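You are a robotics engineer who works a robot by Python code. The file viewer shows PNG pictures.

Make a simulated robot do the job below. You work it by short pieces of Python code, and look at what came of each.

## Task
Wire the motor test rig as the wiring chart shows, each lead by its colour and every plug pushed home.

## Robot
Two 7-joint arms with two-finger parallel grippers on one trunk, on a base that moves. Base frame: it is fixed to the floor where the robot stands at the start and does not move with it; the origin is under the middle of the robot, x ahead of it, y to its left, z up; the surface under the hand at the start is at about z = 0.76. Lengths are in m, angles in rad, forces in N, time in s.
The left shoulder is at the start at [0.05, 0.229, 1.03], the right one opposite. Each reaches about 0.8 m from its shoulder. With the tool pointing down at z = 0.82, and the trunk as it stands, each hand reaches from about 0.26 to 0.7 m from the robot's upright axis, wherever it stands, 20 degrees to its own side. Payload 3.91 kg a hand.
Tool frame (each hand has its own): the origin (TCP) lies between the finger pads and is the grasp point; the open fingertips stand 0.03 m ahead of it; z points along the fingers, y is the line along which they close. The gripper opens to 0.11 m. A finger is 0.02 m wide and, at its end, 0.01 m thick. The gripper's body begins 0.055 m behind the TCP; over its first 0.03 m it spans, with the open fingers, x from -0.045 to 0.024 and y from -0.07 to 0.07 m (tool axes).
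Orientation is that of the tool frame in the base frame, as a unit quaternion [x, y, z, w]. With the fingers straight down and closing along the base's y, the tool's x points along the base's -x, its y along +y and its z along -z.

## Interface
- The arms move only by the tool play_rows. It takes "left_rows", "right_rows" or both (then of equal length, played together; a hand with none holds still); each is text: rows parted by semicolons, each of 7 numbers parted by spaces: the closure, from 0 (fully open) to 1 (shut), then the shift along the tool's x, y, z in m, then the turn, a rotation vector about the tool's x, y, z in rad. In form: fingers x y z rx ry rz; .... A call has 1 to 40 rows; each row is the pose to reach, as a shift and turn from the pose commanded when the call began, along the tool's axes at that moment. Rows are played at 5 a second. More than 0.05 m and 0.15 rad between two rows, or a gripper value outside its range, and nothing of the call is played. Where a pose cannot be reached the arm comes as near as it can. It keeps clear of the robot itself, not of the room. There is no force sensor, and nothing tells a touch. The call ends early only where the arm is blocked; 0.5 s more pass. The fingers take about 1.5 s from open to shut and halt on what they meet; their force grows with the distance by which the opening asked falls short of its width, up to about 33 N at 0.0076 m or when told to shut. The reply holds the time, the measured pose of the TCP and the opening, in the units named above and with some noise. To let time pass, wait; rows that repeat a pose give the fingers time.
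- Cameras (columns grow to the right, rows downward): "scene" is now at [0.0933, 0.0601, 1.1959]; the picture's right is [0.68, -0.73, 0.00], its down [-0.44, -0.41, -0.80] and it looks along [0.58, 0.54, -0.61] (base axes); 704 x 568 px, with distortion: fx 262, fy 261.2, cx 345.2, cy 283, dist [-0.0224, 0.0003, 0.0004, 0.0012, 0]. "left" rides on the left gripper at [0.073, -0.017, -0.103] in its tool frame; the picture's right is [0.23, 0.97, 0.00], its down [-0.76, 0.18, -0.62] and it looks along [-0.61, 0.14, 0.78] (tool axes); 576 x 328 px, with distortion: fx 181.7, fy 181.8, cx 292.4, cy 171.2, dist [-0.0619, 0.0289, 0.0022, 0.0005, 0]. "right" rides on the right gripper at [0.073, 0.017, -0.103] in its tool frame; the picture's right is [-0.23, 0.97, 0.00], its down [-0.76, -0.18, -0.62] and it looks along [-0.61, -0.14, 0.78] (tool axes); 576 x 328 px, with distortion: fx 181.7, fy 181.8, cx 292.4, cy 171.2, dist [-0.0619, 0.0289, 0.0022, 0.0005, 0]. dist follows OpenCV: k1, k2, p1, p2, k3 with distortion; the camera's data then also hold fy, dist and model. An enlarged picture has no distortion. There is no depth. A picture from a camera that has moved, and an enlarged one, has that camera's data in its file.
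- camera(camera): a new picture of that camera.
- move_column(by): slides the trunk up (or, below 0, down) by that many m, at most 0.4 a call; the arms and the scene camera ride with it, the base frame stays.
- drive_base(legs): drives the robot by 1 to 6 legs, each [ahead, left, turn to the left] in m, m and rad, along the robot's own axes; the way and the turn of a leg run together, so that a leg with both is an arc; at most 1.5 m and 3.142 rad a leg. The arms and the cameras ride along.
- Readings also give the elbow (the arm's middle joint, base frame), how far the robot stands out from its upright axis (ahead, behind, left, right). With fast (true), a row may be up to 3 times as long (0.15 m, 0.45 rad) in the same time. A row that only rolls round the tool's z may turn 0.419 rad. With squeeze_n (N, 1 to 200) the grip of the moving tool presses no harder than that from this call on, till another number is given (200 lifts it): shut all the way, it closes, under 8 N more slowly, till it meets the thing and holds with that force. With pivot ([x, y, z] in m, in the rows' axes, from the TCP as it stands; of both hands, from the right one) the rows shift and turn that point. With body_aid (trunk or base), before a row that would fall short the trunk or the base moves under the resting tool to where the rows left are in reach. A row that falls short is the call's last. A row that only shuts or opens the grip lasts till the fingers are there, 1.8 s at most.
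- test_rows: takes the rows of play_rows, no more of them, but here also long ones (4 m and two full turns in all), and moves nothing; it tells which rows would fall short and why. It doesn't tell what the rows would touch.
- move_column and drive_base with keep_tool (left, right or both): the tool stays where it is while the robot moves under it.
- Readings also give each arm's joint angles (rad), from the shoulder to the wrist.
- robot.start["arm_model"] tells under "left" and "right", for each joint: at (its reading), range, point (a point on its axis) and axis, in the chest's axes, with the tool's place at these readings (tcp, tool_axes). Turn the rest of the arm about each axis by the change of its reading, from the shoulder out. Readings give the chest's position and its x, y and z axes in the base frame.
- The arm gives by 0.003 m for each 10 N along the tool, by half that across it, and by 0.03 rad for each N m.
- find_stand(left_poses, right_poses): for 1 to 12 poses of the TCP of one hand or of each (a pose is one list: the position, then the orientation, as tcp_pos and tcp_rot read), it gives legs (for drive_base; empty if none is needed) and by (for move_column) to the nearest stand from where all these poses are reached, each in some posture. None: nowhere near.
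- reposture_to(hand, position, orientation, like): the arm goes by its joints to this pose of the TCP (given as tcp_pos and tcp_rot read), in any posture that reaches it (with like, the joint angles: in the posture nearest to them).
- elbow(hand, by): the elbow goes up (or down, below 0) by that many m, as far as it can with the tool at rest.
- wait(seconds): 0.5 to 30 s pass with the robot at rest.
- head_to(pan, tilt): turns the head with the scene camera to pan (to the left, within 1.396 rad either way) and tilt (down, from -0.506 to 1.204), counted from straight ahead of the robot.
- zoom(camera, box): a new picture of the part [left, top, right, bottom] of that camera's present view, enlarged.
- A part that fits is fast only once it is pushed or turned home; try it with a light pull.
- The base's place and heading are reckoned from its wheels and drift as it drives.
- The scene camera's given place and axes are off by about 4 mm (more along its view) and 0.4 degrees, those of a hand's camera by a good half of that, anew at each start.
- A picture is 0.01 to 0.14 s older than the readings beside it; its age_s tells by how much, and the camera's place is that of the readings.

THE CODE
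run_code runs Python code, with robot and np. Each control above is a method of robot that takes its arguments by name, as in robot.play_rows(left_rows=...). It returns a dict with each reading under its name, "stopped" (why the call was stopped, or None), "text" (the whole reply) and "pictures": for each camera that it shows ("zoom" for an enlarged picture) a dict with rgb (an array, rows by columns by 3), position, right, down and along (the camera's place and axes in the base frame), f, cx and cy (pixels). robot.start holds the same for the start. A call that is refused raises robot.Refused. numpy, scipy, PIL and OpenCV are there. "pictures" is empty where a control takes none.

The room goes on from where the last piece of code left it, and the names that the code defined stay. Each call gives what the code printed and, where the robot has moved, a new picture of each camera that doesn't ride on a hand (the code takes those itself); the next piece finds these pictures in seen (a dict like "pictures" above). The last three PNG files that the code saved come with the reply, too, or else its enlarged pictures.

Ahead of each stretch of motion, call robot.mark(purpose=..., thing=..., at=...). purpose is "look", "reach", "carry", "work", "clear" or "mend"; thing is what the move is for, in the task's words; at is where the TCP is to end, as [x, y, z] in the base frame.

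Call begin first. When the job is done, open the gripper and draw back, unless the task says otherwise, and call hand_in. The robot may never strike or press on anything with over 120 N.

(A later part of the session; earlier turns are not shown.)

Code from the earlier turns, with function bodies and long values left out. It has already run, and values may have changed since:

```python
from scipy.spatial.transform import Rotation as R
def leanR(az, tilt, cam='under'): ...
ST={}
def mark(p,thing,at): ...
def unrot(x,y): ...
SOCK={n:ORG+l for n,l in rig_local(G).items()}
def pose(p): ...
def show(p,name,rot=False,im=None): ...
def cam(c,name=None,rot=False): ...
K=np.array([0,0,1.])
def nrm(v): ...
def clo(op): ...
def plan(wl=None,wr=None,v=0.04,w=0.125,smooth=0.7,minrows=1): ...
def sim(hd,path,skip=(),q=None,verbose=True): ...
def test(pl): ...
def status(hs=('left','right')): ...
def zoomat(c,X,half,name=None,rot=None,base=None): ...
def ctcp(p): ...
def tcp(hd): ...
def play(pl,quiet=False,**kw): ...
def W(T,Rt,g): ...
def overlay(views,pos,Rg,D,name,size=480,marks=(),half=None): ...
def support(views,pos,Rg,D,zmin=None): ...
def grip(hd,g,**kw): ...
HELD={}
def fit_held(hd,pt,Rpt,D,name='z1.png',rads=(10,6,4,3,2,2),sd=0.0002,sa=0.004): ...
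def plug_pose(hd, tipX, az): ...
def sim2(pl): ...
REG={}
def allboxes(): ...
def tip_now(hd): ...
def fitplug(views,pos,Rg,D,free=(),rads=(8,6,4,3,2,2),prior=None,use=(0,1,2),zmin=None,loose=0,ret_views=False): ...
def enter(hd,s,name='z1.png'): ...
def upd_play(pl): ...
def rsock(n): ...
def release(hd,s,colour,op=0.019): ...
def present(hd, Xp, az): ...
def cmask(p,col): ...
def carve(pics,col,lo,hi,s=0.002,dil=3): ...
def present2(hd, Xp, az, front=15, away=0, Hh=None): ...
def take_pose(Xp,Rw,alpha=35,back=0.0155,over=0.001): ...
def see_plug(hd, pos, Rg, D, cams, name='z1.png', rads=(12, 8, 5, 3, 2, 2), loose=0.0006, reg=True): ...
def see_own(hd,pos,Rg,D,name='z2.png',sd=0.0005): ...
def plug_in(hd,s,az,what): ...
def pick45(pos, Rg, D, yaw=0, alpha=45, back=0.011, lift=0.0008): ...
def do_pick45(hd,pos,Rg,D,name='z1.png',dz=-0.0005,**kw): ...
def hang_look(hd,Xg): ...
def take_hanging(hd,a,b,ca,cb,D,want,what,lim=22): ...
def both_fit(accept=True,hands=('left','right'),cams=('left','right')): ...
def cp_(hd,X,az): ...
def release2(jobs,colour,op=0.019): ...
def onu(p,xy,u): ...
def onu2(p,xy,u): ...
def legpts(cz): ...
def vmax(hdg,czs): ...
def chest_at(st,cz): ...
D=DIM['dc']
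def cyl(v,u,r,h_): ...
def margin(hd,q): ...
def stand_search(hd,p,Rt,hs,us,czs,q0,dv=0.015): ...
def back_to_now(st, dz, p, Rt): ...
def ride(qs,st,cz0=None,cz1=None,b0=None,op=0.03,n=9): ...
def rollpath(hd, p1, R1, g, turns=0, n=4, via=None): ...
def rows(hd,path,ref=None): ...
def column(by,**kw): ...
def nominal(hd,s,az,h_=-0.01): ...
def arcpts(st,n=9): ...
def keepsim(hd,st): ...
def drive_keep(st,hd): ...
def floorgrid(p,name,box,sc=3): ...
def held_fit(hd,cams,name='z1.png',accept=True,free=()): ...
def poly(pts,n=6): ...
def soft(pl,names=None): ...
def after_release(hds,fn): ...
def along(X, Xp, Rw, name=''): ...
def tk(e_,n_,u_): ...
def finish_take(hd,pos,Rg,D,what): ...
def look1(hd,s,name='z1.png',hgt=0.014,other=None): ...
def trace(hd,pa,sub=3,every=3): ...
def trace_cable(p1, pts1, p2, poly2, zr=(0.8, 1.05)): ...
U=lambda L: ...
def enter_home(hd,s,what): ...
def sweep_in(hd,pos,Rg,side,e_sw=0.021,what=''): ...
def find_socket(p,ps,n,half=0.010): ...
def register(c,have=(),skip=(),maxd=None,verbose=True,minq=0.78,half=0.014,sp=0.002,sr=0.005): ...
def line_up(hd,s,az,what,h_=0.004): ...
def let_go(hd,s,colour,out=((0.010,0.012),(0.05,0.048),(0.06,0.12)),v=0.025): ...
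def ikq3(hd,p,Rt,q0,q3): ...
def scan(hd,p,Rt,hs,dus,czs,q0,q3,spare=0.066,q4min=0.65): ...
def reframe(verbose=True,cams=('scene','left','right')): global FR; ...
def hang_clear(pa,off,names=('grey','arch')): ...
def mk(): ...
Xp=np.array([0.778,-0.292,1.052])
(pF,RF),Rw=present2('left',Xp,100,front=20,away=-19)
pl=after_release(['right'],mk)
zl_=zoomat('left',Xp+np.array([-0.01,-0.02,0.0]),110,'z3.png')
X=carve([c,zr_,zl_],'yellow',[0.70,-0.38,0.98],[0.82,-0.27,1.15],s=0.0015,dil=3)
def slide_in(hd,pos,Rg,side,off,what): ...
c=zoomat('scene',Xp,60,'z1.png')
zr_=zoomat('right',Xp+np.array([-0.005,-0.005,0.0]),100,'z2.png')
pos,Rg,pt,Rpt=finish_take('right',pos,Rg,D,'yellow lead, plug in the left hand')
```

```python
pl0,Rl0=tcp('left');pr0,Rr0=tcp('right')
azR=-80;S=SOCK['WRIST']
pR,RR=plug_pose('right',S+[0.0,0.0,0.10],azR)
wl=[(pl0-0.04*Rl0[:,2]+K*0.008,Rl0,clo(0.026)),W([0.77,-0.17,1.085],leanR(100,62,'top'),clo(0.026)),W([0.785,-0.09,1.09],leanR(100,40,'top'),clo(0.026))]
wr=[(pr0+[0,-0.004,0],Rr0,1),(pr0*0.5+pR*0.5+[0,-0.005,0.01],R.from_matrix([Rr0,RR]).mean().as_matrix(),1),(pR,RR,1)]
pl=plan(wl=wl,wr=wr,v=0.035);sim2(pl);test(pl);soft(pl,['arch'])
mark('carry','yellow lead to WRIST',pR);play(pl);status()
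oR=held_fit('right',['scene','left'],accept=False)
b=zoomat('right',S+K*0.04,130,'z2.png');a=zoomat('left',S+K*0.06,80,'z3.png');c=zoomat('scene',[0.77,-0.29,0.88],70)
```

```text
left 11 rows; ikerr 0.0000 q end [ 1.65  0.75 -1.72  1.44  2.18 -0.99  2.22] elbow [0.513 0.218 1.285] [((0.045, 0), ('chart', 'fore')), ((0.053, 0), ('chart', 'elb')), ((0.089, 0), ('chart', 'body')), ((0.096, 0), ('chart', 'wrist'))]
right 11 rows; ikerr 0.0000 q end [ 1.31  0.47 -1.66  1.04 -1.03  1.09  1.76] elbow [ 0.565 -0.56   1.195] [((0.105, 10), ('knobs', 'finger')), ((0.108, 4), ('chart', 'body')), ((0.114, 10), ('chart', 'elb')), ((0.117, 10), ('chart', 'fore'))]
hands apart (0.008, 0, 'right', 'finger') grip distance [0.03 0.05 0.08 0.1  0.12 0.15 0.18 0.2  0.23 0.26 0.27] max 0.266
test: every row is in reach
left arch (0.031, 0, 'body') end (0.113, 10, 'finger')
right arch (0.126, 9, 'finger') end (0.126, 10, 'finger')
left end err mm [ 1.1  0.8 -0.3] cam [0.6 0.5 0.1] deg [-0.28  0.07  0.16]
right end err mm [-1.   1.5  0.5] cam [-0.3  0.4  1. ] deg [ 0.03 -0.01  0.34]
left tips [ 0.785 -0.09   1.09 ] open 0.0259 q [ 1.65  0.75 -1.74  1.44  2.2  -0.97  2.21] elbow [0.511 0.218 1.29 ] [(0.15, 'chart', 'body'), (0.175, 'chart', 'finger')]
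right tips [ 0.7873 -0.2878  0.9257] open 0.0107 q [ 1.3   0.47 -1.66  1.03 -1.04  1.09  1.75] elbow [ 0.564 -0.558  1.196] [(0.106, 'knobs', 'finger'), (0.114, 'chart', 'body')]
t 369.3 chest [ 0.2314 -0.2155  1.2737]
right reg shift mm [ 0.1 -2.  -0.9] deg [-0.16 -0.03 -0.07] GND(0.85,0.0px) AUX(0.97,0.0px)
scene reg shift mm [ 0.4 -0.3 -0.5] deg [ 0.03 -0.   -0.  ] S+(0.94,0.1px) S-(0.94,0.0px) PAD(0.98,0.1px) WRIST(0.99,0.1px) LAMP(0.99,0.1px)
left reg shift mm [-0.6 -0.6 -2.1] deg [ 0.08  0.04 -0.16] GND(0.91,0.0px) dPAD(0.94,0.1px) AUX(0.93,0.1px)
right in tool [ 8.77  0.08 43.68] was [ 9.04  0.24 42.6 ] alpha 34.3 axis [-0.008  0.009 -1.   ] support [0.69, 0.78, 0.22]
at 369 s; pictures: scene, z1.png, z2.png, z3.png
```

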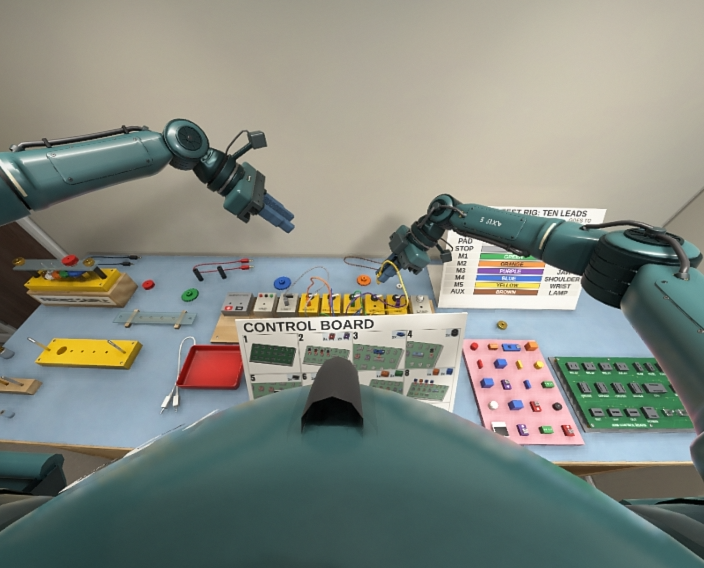

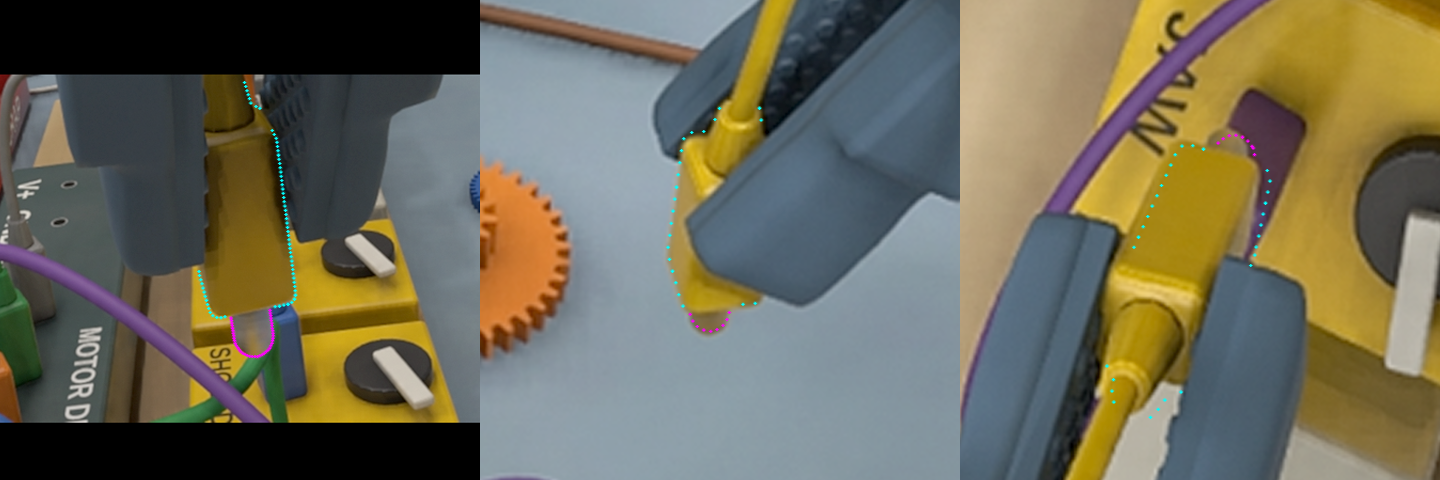

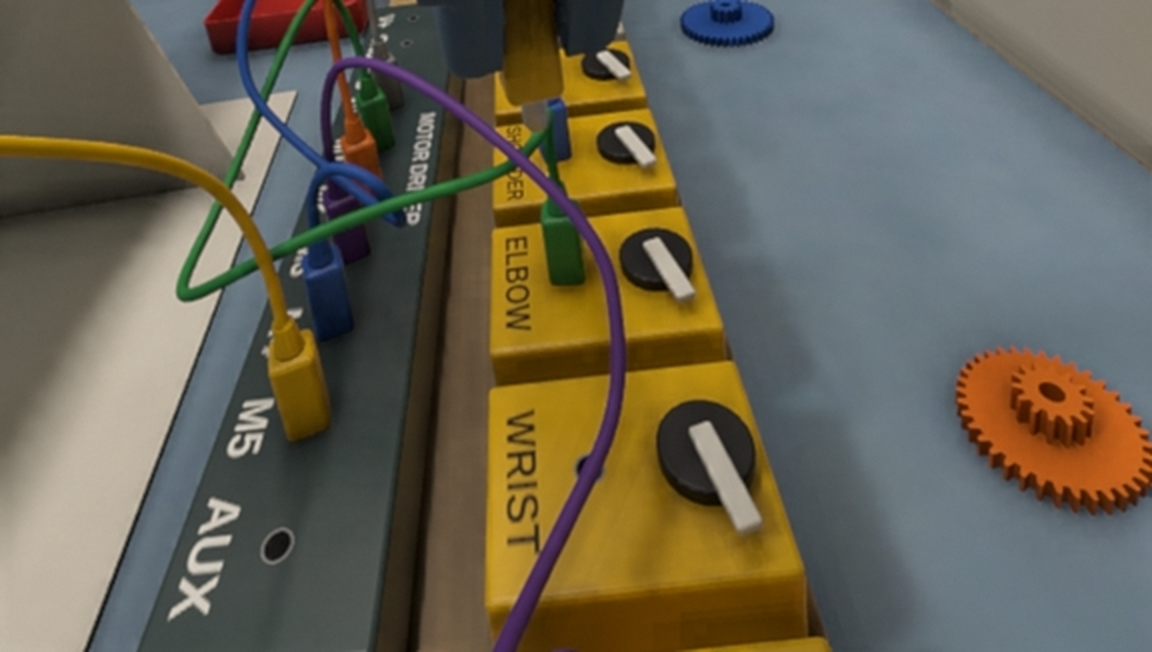

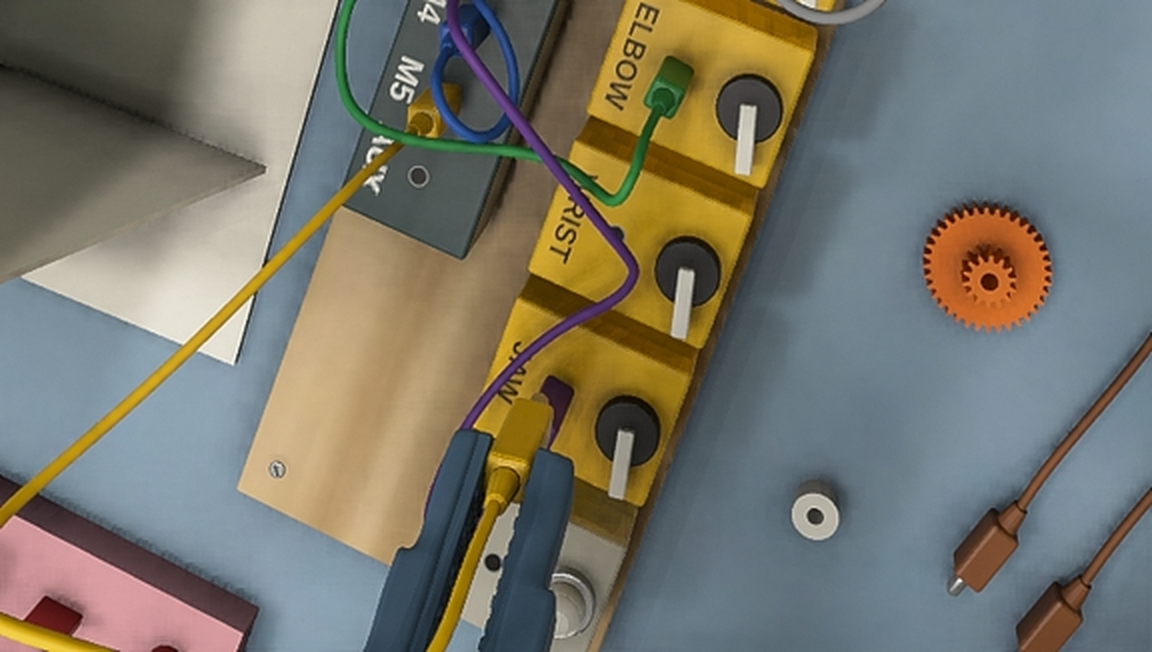

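```python
print(trace_cable(b,U([(470,112),(540,172),(595,245),(617,320),(614,400),(590,480),(550,560),(510,640)]),a,U([(500,100),(550,165),(600,220),(630,260),(632,280),(600,305),(550,335),(510,372),(480,410),(465,435)])).round(3))
print(trace_cable(b,U([(470,112),(540,172),(595,245),(617,320),(614,400),(590,480),(550,560),(510,640)]),a,U([(500,100),(550,165),(600,220),(630,260),(632,280),(600,305),(550,335),(510,372),(480,410),(465,435)]),zr=(0.82,0.875)).round(3)[3:])
show(c,'z1.png',False)
```

```text
[[ 0.774 -0.289  0.909  1.018]
 [ 0.786 -0.277  0.884  0.508]
 [ 0.796 -0.275  0.86   0.722]
 [ 0.799 -0.279  0.841  0.219]
 [ 0.795 -0.291  0.831  0.446]
 [ 0.788 -0.306  0.827  0.332]
 [ 0.778 -0.32   0.827  0.592]
 [ 0.771 -0.335  0.831  0.377]]
[[ 0.799 -0.279  0.841  0.219]
 [ 0.795 -0.291  0.831  0.446]
 [ 0.788 -0.306  0.827  0.332]
 [ 0.778 -0.32   0.827  0.592]
 [ 0.771 -0.335  0.831  0.377]]
at 369 s; pictures: z1.png
```

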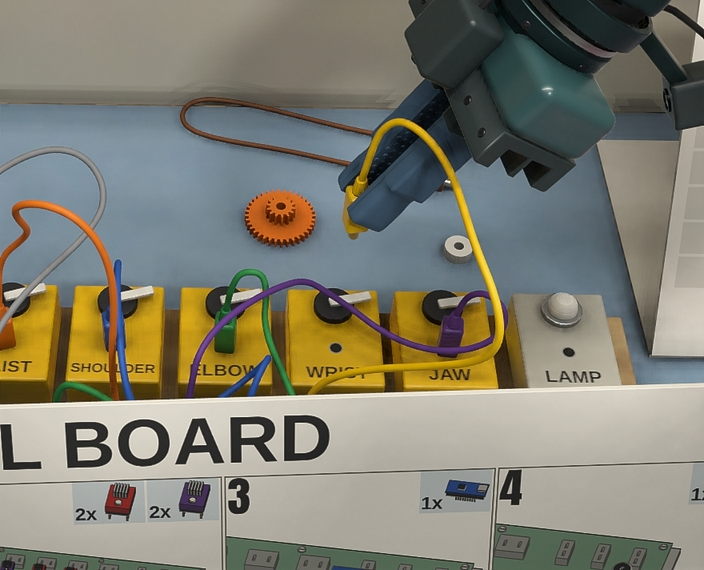

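```python
register('right')
wr=[cp_('right',S+[-0.02,0,0.055],azR),cp_('right',S+[-0.022,0,0.012],azR),cp_('right',S+[-0.014,0,0.009],azR),cp_('right',S+[0,0,0.009],azR)]
pl=plan(wr=wr,v=0.016,smooth=0.3);sim('right',pl['right']+[cp_('right',S-K*0.01,azR)]);test(pl)
mark('carry','yellow lead to WRIST',wr[-1][0]);play(pl)
OTHER='left'
e=look1('right','WRIST',hgt=0.02)
b=zoomat('right',S+K*0.02,110,'z2.png');c=zoomat('scene',[0.77,-0.29,0.86],60,'z3.png')
```

```text
right reg shift mm [ 0.1 -2.1 -0.8] deg [-0.15 -0.03 -0.09] GND(0.84,0.0px) AUX(0.97,0.0px)
right 11 rows; ikerr 0.0000 q end [ 1.1   0.26 -1.62  0.6  -1.    1.07  1.46] elbow [ 0.558 -0.497  1.134] [((-0.001, 10), ('knobs', 'finger')), ((0.01, 10), ('devices', 'finger')), ((0.029, 10), ('chart', 'elb')), ((0.037, 7), ('driver', 'finger'))]
test: every row is in reach
right end err mm [-0.7  1.6  0.6] cam [0.7 1.9 0.8] deg [-0.15  0.02  0.31]
right WRIST tip-socket mm [-0.33  1.72  7.72] axis [ 0.    -0.002 -1.   ] by ['AUX']
at 372 s; pictures: scene, z1.png, z2.png, z3.png
```

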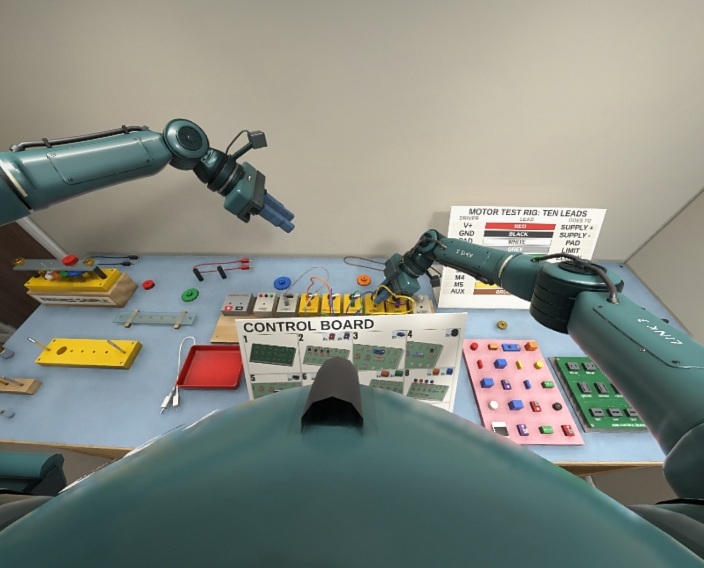

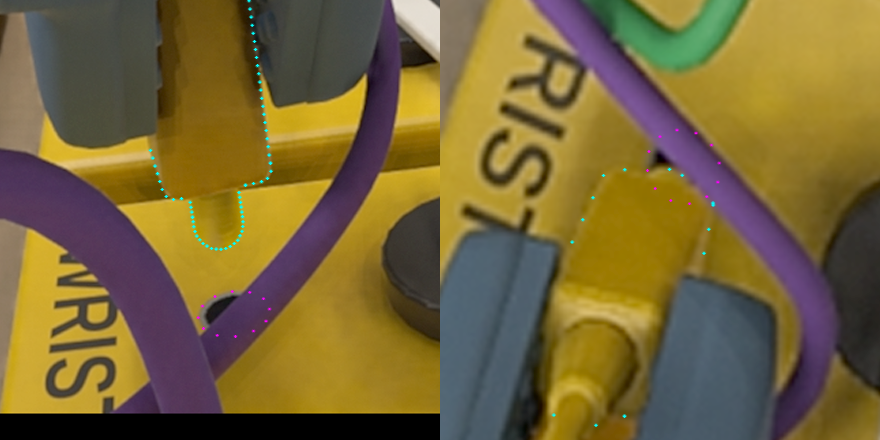

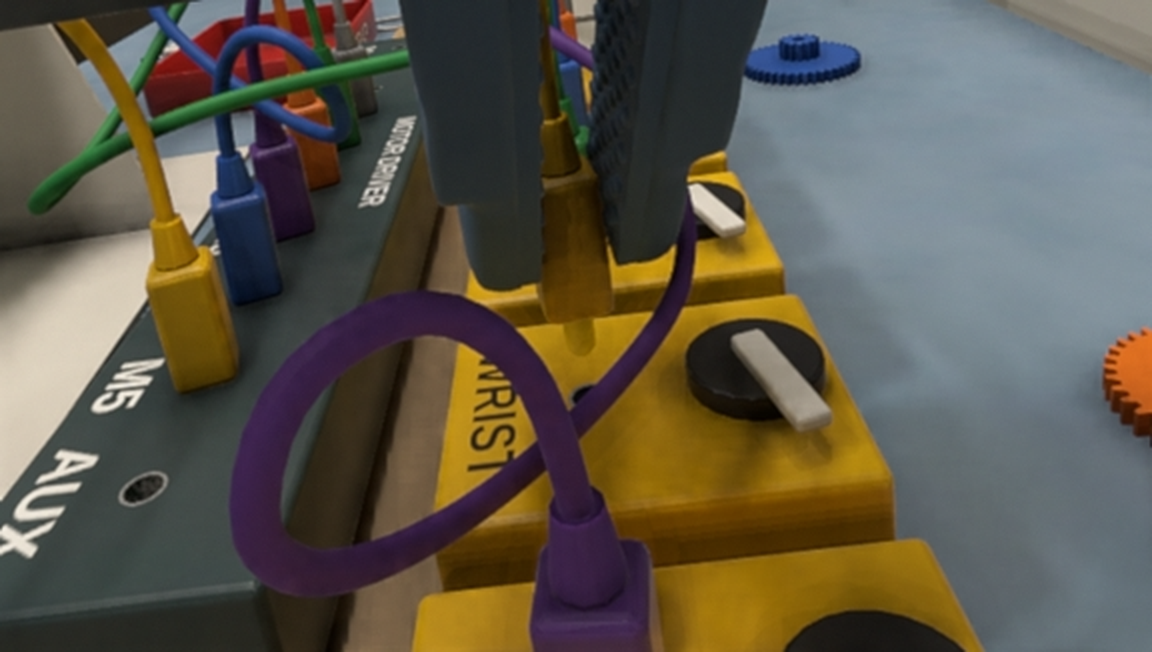

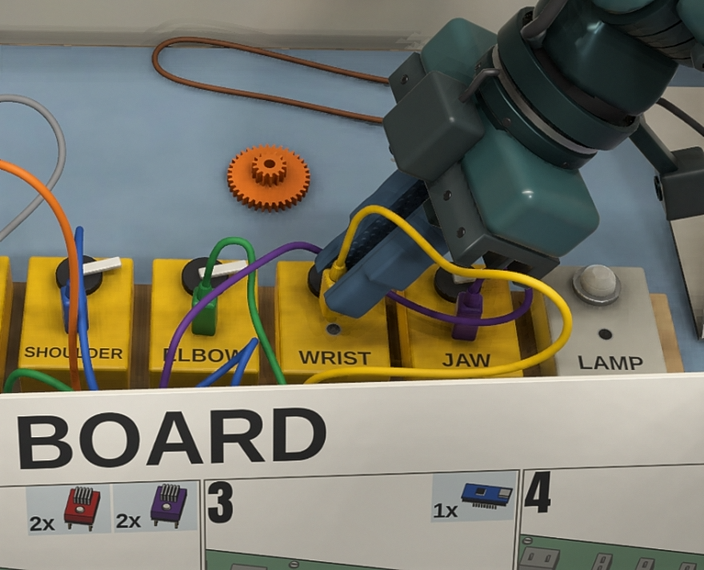

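```python
def cross(hd,s,cams=('scene',),name='z1.png',apply=True):
    # shifts hd's registered pose along its own line of sight so that the plug fits the other cameras' pictures
    tp,tR=ctcp(REG[hd]);Hh=HELD[hd];pos=tp+tR@Hh['pos'];Rg=tR@Hh['R'];vd=nrm(pos-pose(REG[hd])[0]);pics=[]
    for c_ in cams:
        p=zoomat(c_,pos-Rg[:,2]*0.004,58 if c_=='scene' else 48);ps,obs=register(c_,have=[p]);pics.append(p)
    vw=[(p,pose(p),allboxes()) for p in pics];e1=nrm(np.cross(vd,K));e2=np.cross(vd,e1)
    o=fitplug(vw,pos,Rg,Hh['D'],rads=(7,5,3,2,2),zmin=SOCK[s][2],prior=lambda p,G_:np.r_[(p-pos)@e1/0.0002,(p-pos)@e2/0.0002,R.from_matrix(G_@Rg.T).as_rotvec()/0.002])
    d_=o[0]-pos;print('shift mm',(d_*1000).round(2),'support',[round(support([v],*o[:3]),2) for v in vw]);overlay(vw,*o[:3],name,size=500)
    if apply: ps=pose(REG[hd]);REG[hd]['pose']=(ps[0]+d_,ps[1])
    t_,ax=tip_now(hd);print('tip-socket',((t_-SOCK[s])*1000).round(2));return d_
d_=cross('right','WRIST',apply=False)
```

```text
scene reg shift mm [ 0.4 -0.2 -0.5] deg [ 0.01 -0.01  0.01] S+(0.93,0.1px) S-(0.94,0.0px) PAD(0.98,0.1px) WRIST(0.91,0.2px) LAMP(0.99,0.1px)
shift mm [ 0.05  0.13 -0.02] support [0.83]
tip-socket [-0.33  1.72  7.72]
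at 372 s; pictures: z1.png
```

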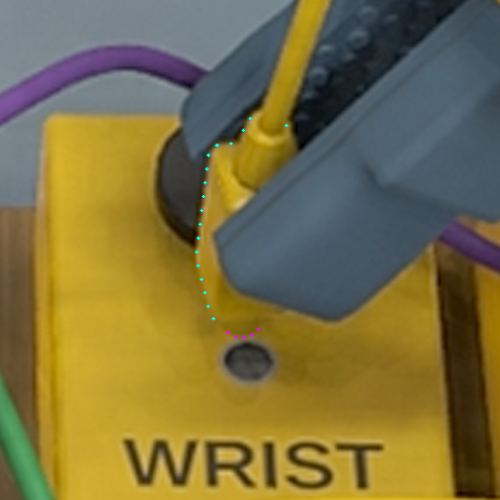

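```python
OTHER='scene'
e=line_up('right','WRIST',azR,'yellow lead');d_=cross('right','WRIST',name='z2.png',apply=False)
```

```text
right WRIST tip-socket mm [ 0.22 -0.97  4.16] axis [ 0.    -0.002 -1.   ] by ['AUX']
with the socket itself [-0.01 -0.59  3.93]
scene reg shift mm [ 0.5 -0.2 -0.7] deg [ 0.02 -0.   -0.  ] S+(0.94,0.1px) S-(0.94,0.0px) PAD(0.98,0.2px) WRIST(0.84,0.1px) LAMP(0.99,0.1px)
shift mm [0.09 0.12 0.02] support [0.83]
tip-socket [-0.01 -0.59  3.93]
at 372 s; pictures: scene, z1.png, z2.png
```

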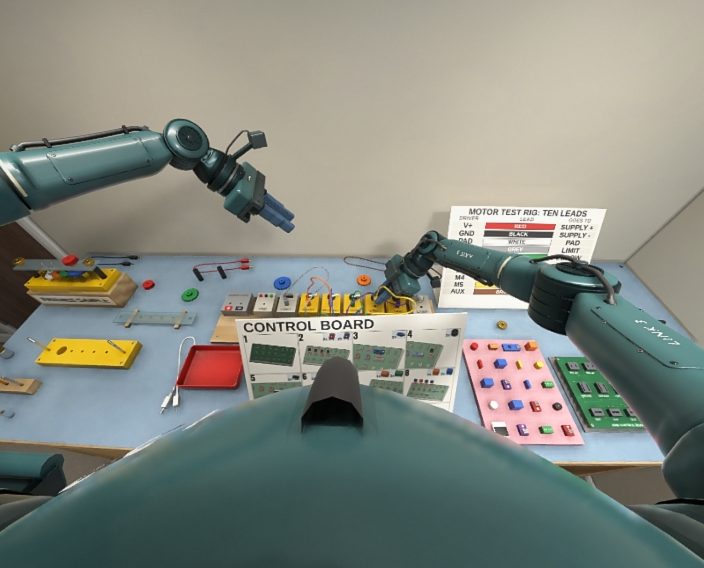

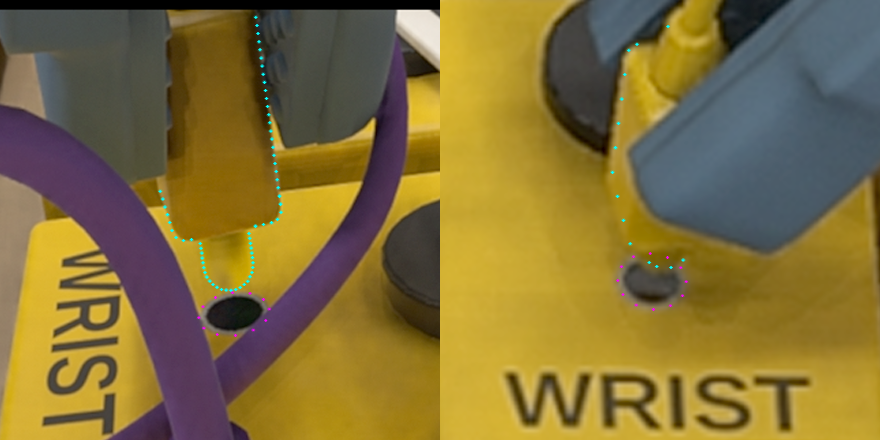

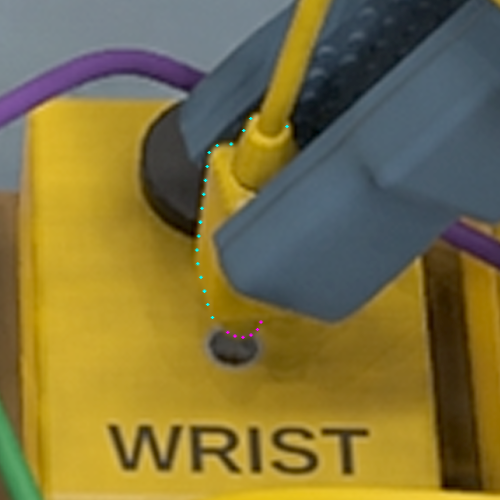

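```python
print(enter_home('right','WRIST','yellow lead'));status(['right'])
```

```text
right WRIST tip-socket mm [ 0.2  -0.32 -3.29] axis [-0.002  0.007 -1.   ] by ['AUX']
right give mm [0.2 0.7 7.6]
right WRIST tip-socket mm [-0.26  0.38 -9.77] axis [-0.002  0.013 -1.   ] by ['AUX']
right give mm [-0.   1.2 -0.7]
right WRIST tip-socket mm [-0.08  0.04 -9.86] axis [-0.001 -0.    -1.   ] by ['AUX']
pressed depth 9.77, after the pull 9.86, pin 9.9
-4.2298805006816056e-05
right tips [ 0.7876 -0.2868  0.8189] open 0.0107 q [ 1.1   0.27 -1.62  0.62 -1.01  1.06  1.47] elbow [ 0.558 -0.503  1.135] [(-0.001, 'knobs', 'finger'), (0.012, 'devices', 'finger')]
t 376.4 chest [ 0.233  -0.2146  1.2731]
at 376 s; pictures: scene, z2.png, z3.png
```

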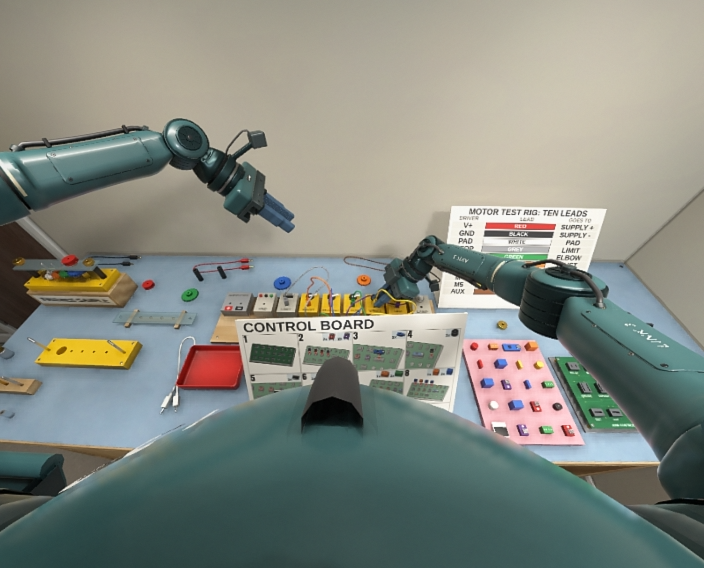

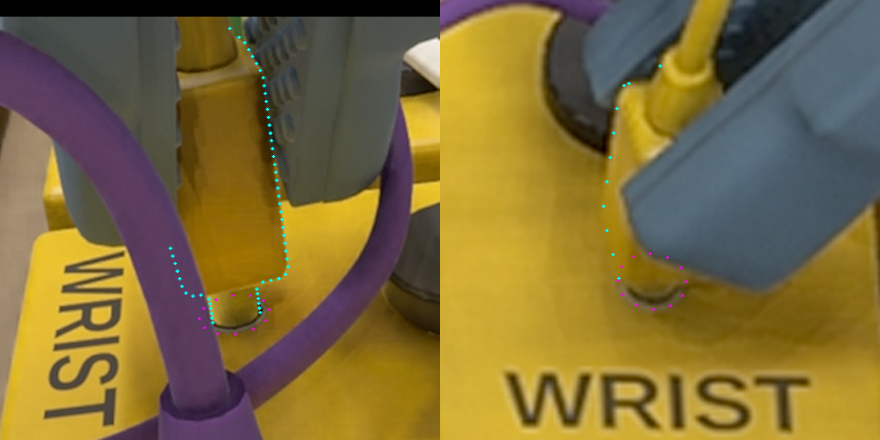

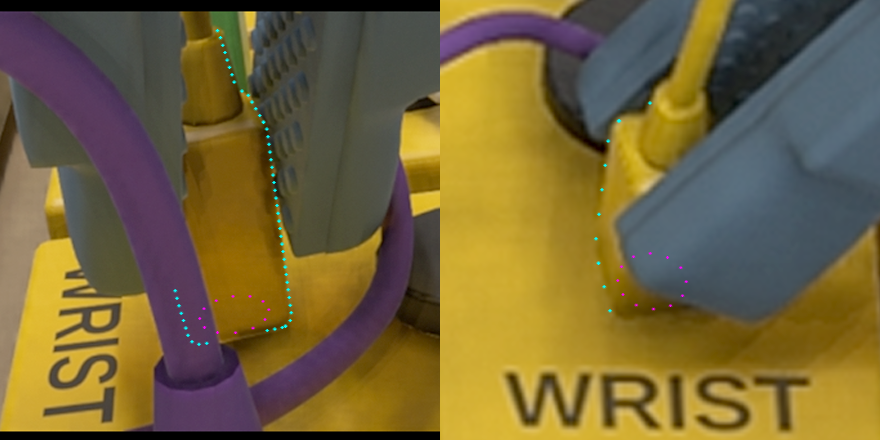

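```python
let_go('right','WRIST','yellow',out=((0.010,0.013),(0.046,0.06),(0.055,0.13)))
c=zoomat('scene',[0.80,-0.33,0.84],80,'z1.png');b=cam('right','z2.png',True);a=zoomat('left',[0.83,-0.33,0.80],110,'z3.png')
```

```text
right 8 rows; ikerr 0.0000 q end [ 1.32  0.56 -1.62  1.01 -1.02  1.18  1.67] elbow [ 0.556 -0.584  1.205] [((0.004, 0), ('knobs', 'finger')), ((0.018, 0), ('devices', 'finger')), ((0.038, 0), ('chart', 'elb')), ((0.038, 0), ('driver', 'finger'))]
right end err mm [-0.3 -1.8  0.4] cam [-0.4 -1.4  0.4] deg [ 0.19 -0.23 -0.03]
at 380 s; pictures: scene, z1.png, z2.png, z3.png
```

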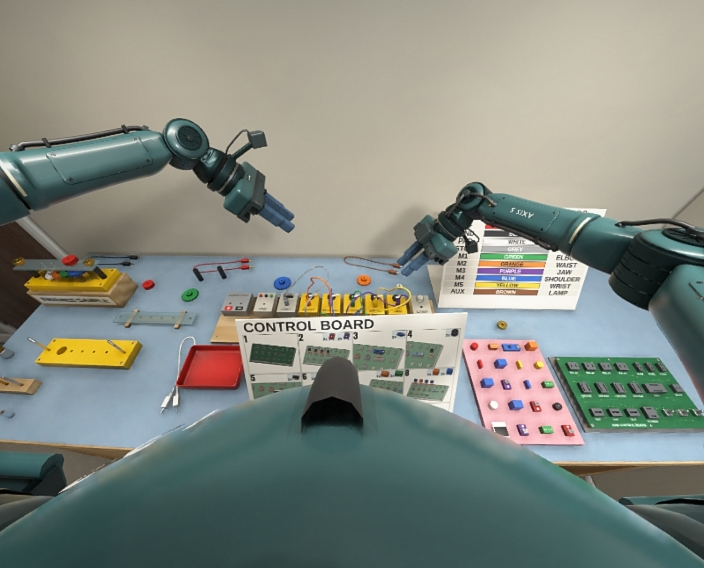

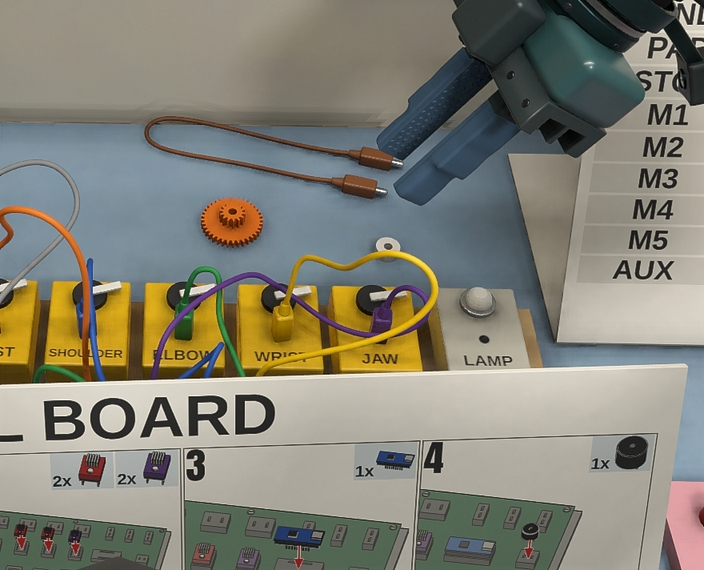

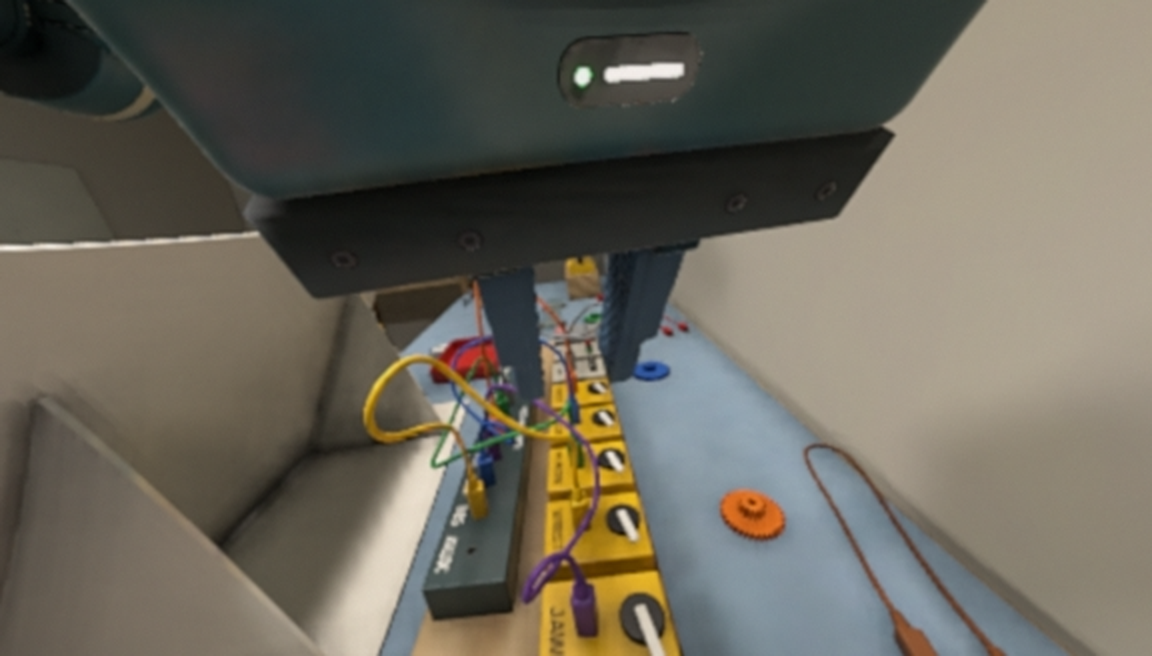

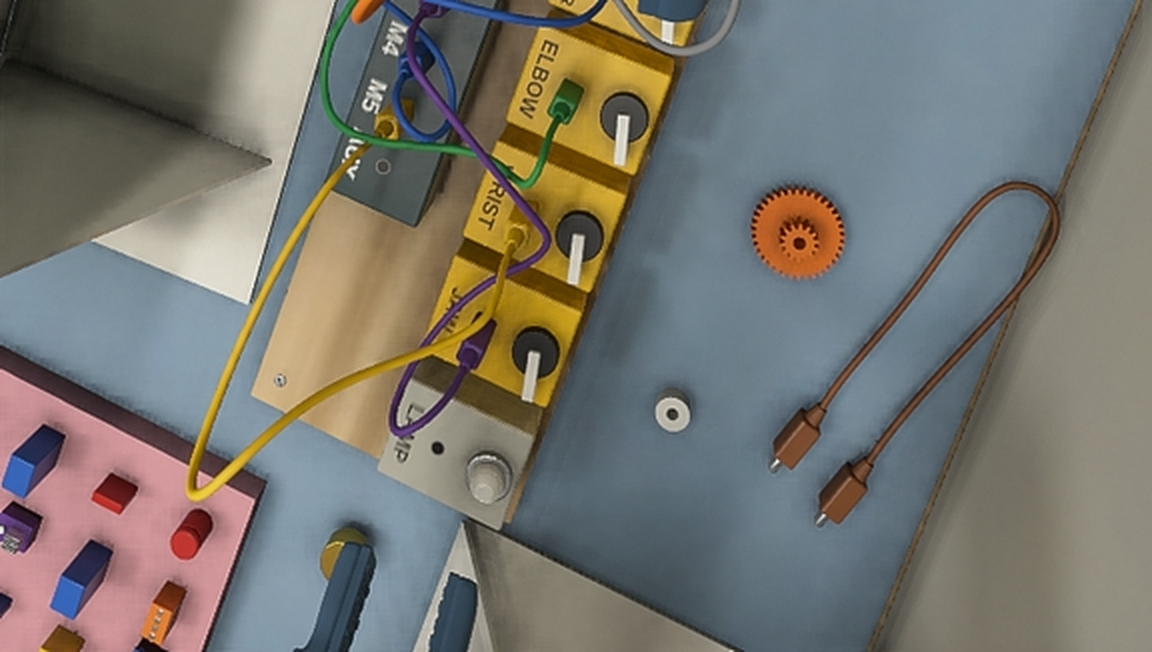

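```python
import inspect
import linecache
ks=sorted([k for k in linecache.cache if k.startswith('code')],key=lambda k:int(k[4:]) if k[4:].isdigit() else -1)
print(ks[-5:],len(ks))
s=cam('scene','s.png');l=cam('left','l.png',True);r_=cam('right','r.png',True)
status()
```

```text
['code217', 'code218', 'code219', 'code220', 'code221'] 222
left tips [ 0.785 -0.09   1.09 ] open 0.0259 q [ 1.65  0.75 -1.74  1.44  2.2  -0.97  2.21] elbow [0.511 0.218 1.29 ] [(0.151, 'chart', 'body'), (0.176, 'chart', 'finger')]
right tips [ 0.7976 -0.3409  0.9473] open 0.026 q [ 1.32  0.56 -1.61  1.01 -1.02  1.18  1.67] elbow [ 0.554 -0.586  1.205] [(0.117, 'wchart', 'body'), (0.117, 'wchart', 'cam')]
t 380.2 chest [ 0.2325 -0.2146  1.2732]
at 380 s; pictures: s.png, l.png, r.png
```

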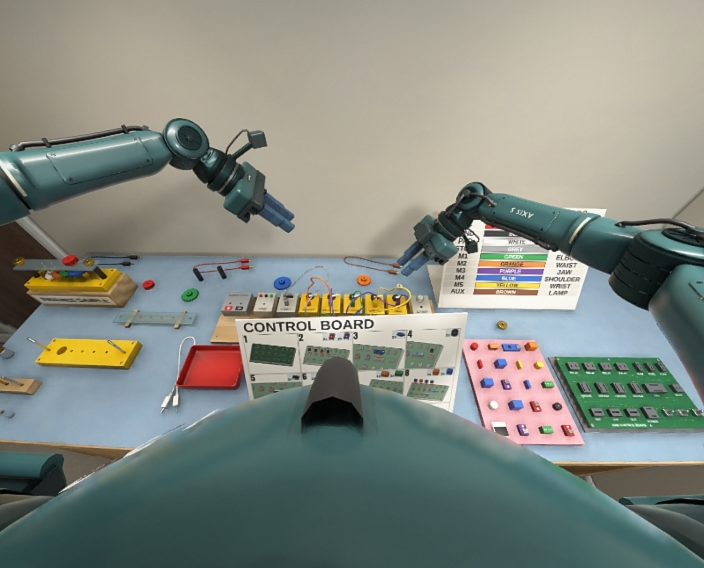

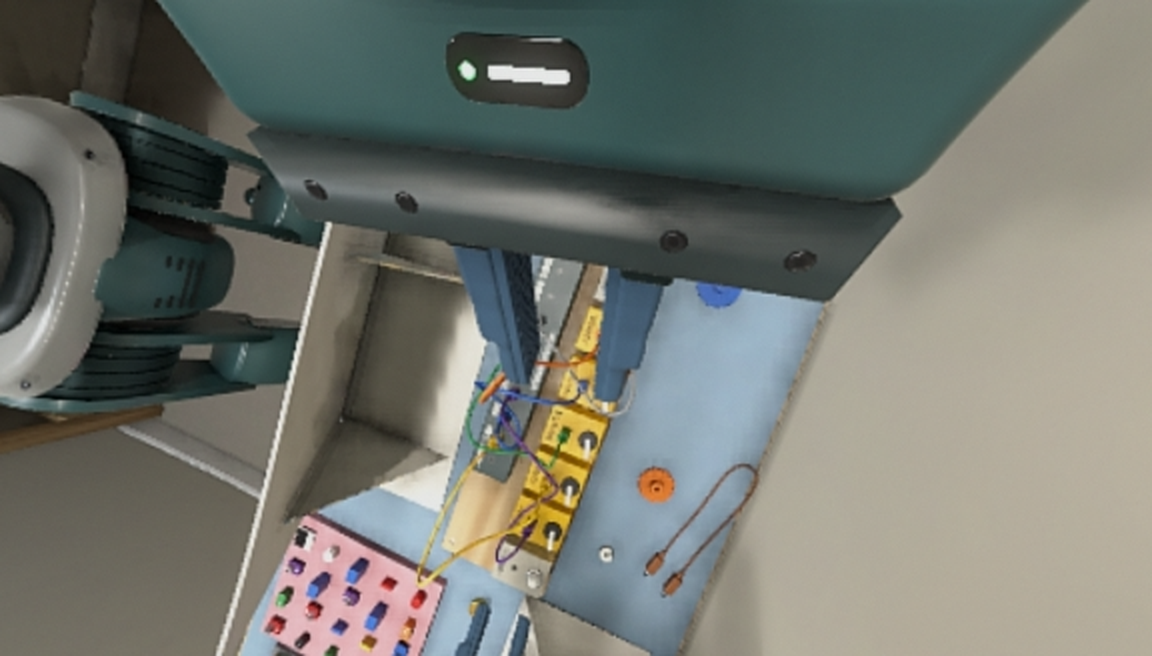

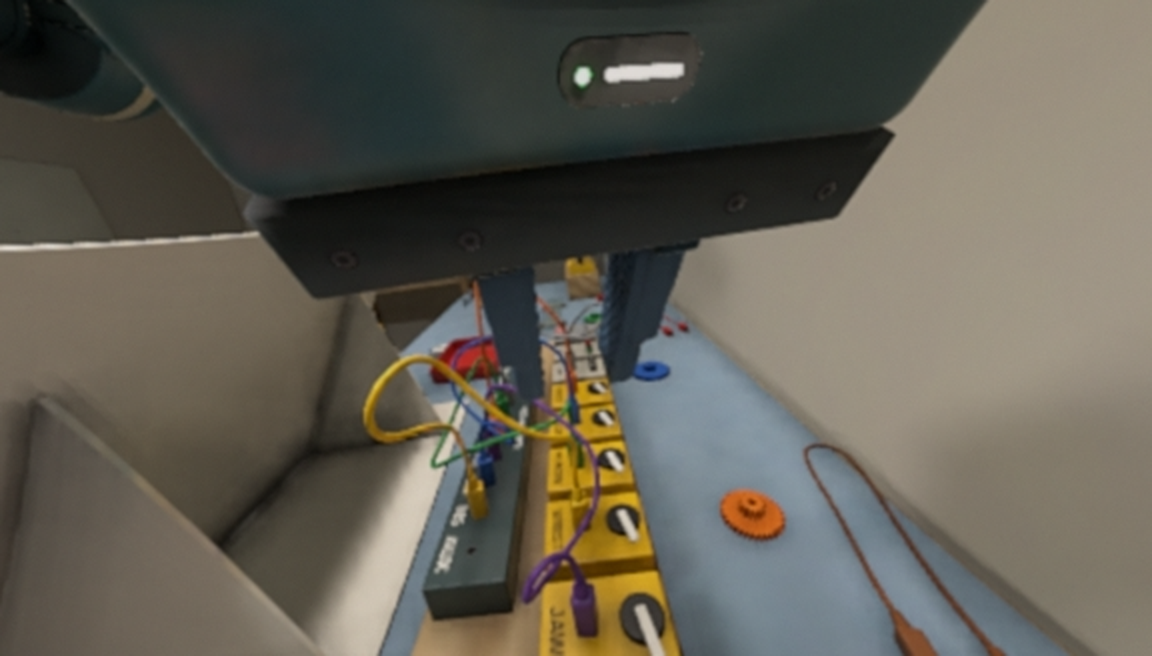

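```python
a=zoomat('left',[0.97,-0.35,0.765],48,'z1.png');psa,obs=register('left',have=[a])
c=zoomat('scene',[0.97,-0.35,0.765],40,'z2.png');psc,obs=register('scene',have=[c])
b=zoomat('right',[0.96,-0.33,0.765],100,'z3.png');psb,obs=register('right',have=[b])
for p,tipuv,rel in ((a,unrot(772,471),unrot(822,400)),(a,unrot(818,525),unrot(868,458))):
    pass
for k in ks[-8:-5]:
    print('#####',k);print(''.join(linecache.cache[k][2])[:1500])
```

```text
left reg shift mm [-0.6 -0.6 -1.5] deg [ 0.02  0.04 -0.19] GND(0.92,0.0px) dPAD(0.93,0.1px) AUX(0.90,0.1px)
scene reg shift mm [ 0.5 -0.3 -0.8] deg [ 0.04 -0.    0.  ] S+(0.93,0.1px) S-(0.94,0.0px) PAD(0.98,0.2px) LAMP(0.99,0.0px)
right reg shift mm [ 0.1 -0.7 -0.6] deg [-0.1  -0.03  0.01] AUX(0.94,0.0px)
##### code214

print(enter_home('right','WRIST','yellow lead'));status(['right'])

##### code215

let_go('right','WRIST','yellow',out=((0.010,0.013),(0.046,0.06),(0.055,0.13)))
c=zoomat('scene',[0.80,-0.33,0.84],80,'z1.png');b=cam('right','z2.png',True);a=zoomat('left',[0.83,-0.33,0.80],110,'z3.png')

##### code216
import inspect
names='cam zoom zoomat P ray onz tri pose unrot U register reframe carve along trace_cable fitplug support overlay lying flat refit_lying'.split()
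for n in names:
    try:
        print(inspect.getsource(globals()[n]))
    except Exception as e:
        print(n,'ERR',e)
at 380 s; pictures: z1.png, z2.png, z3.png
```

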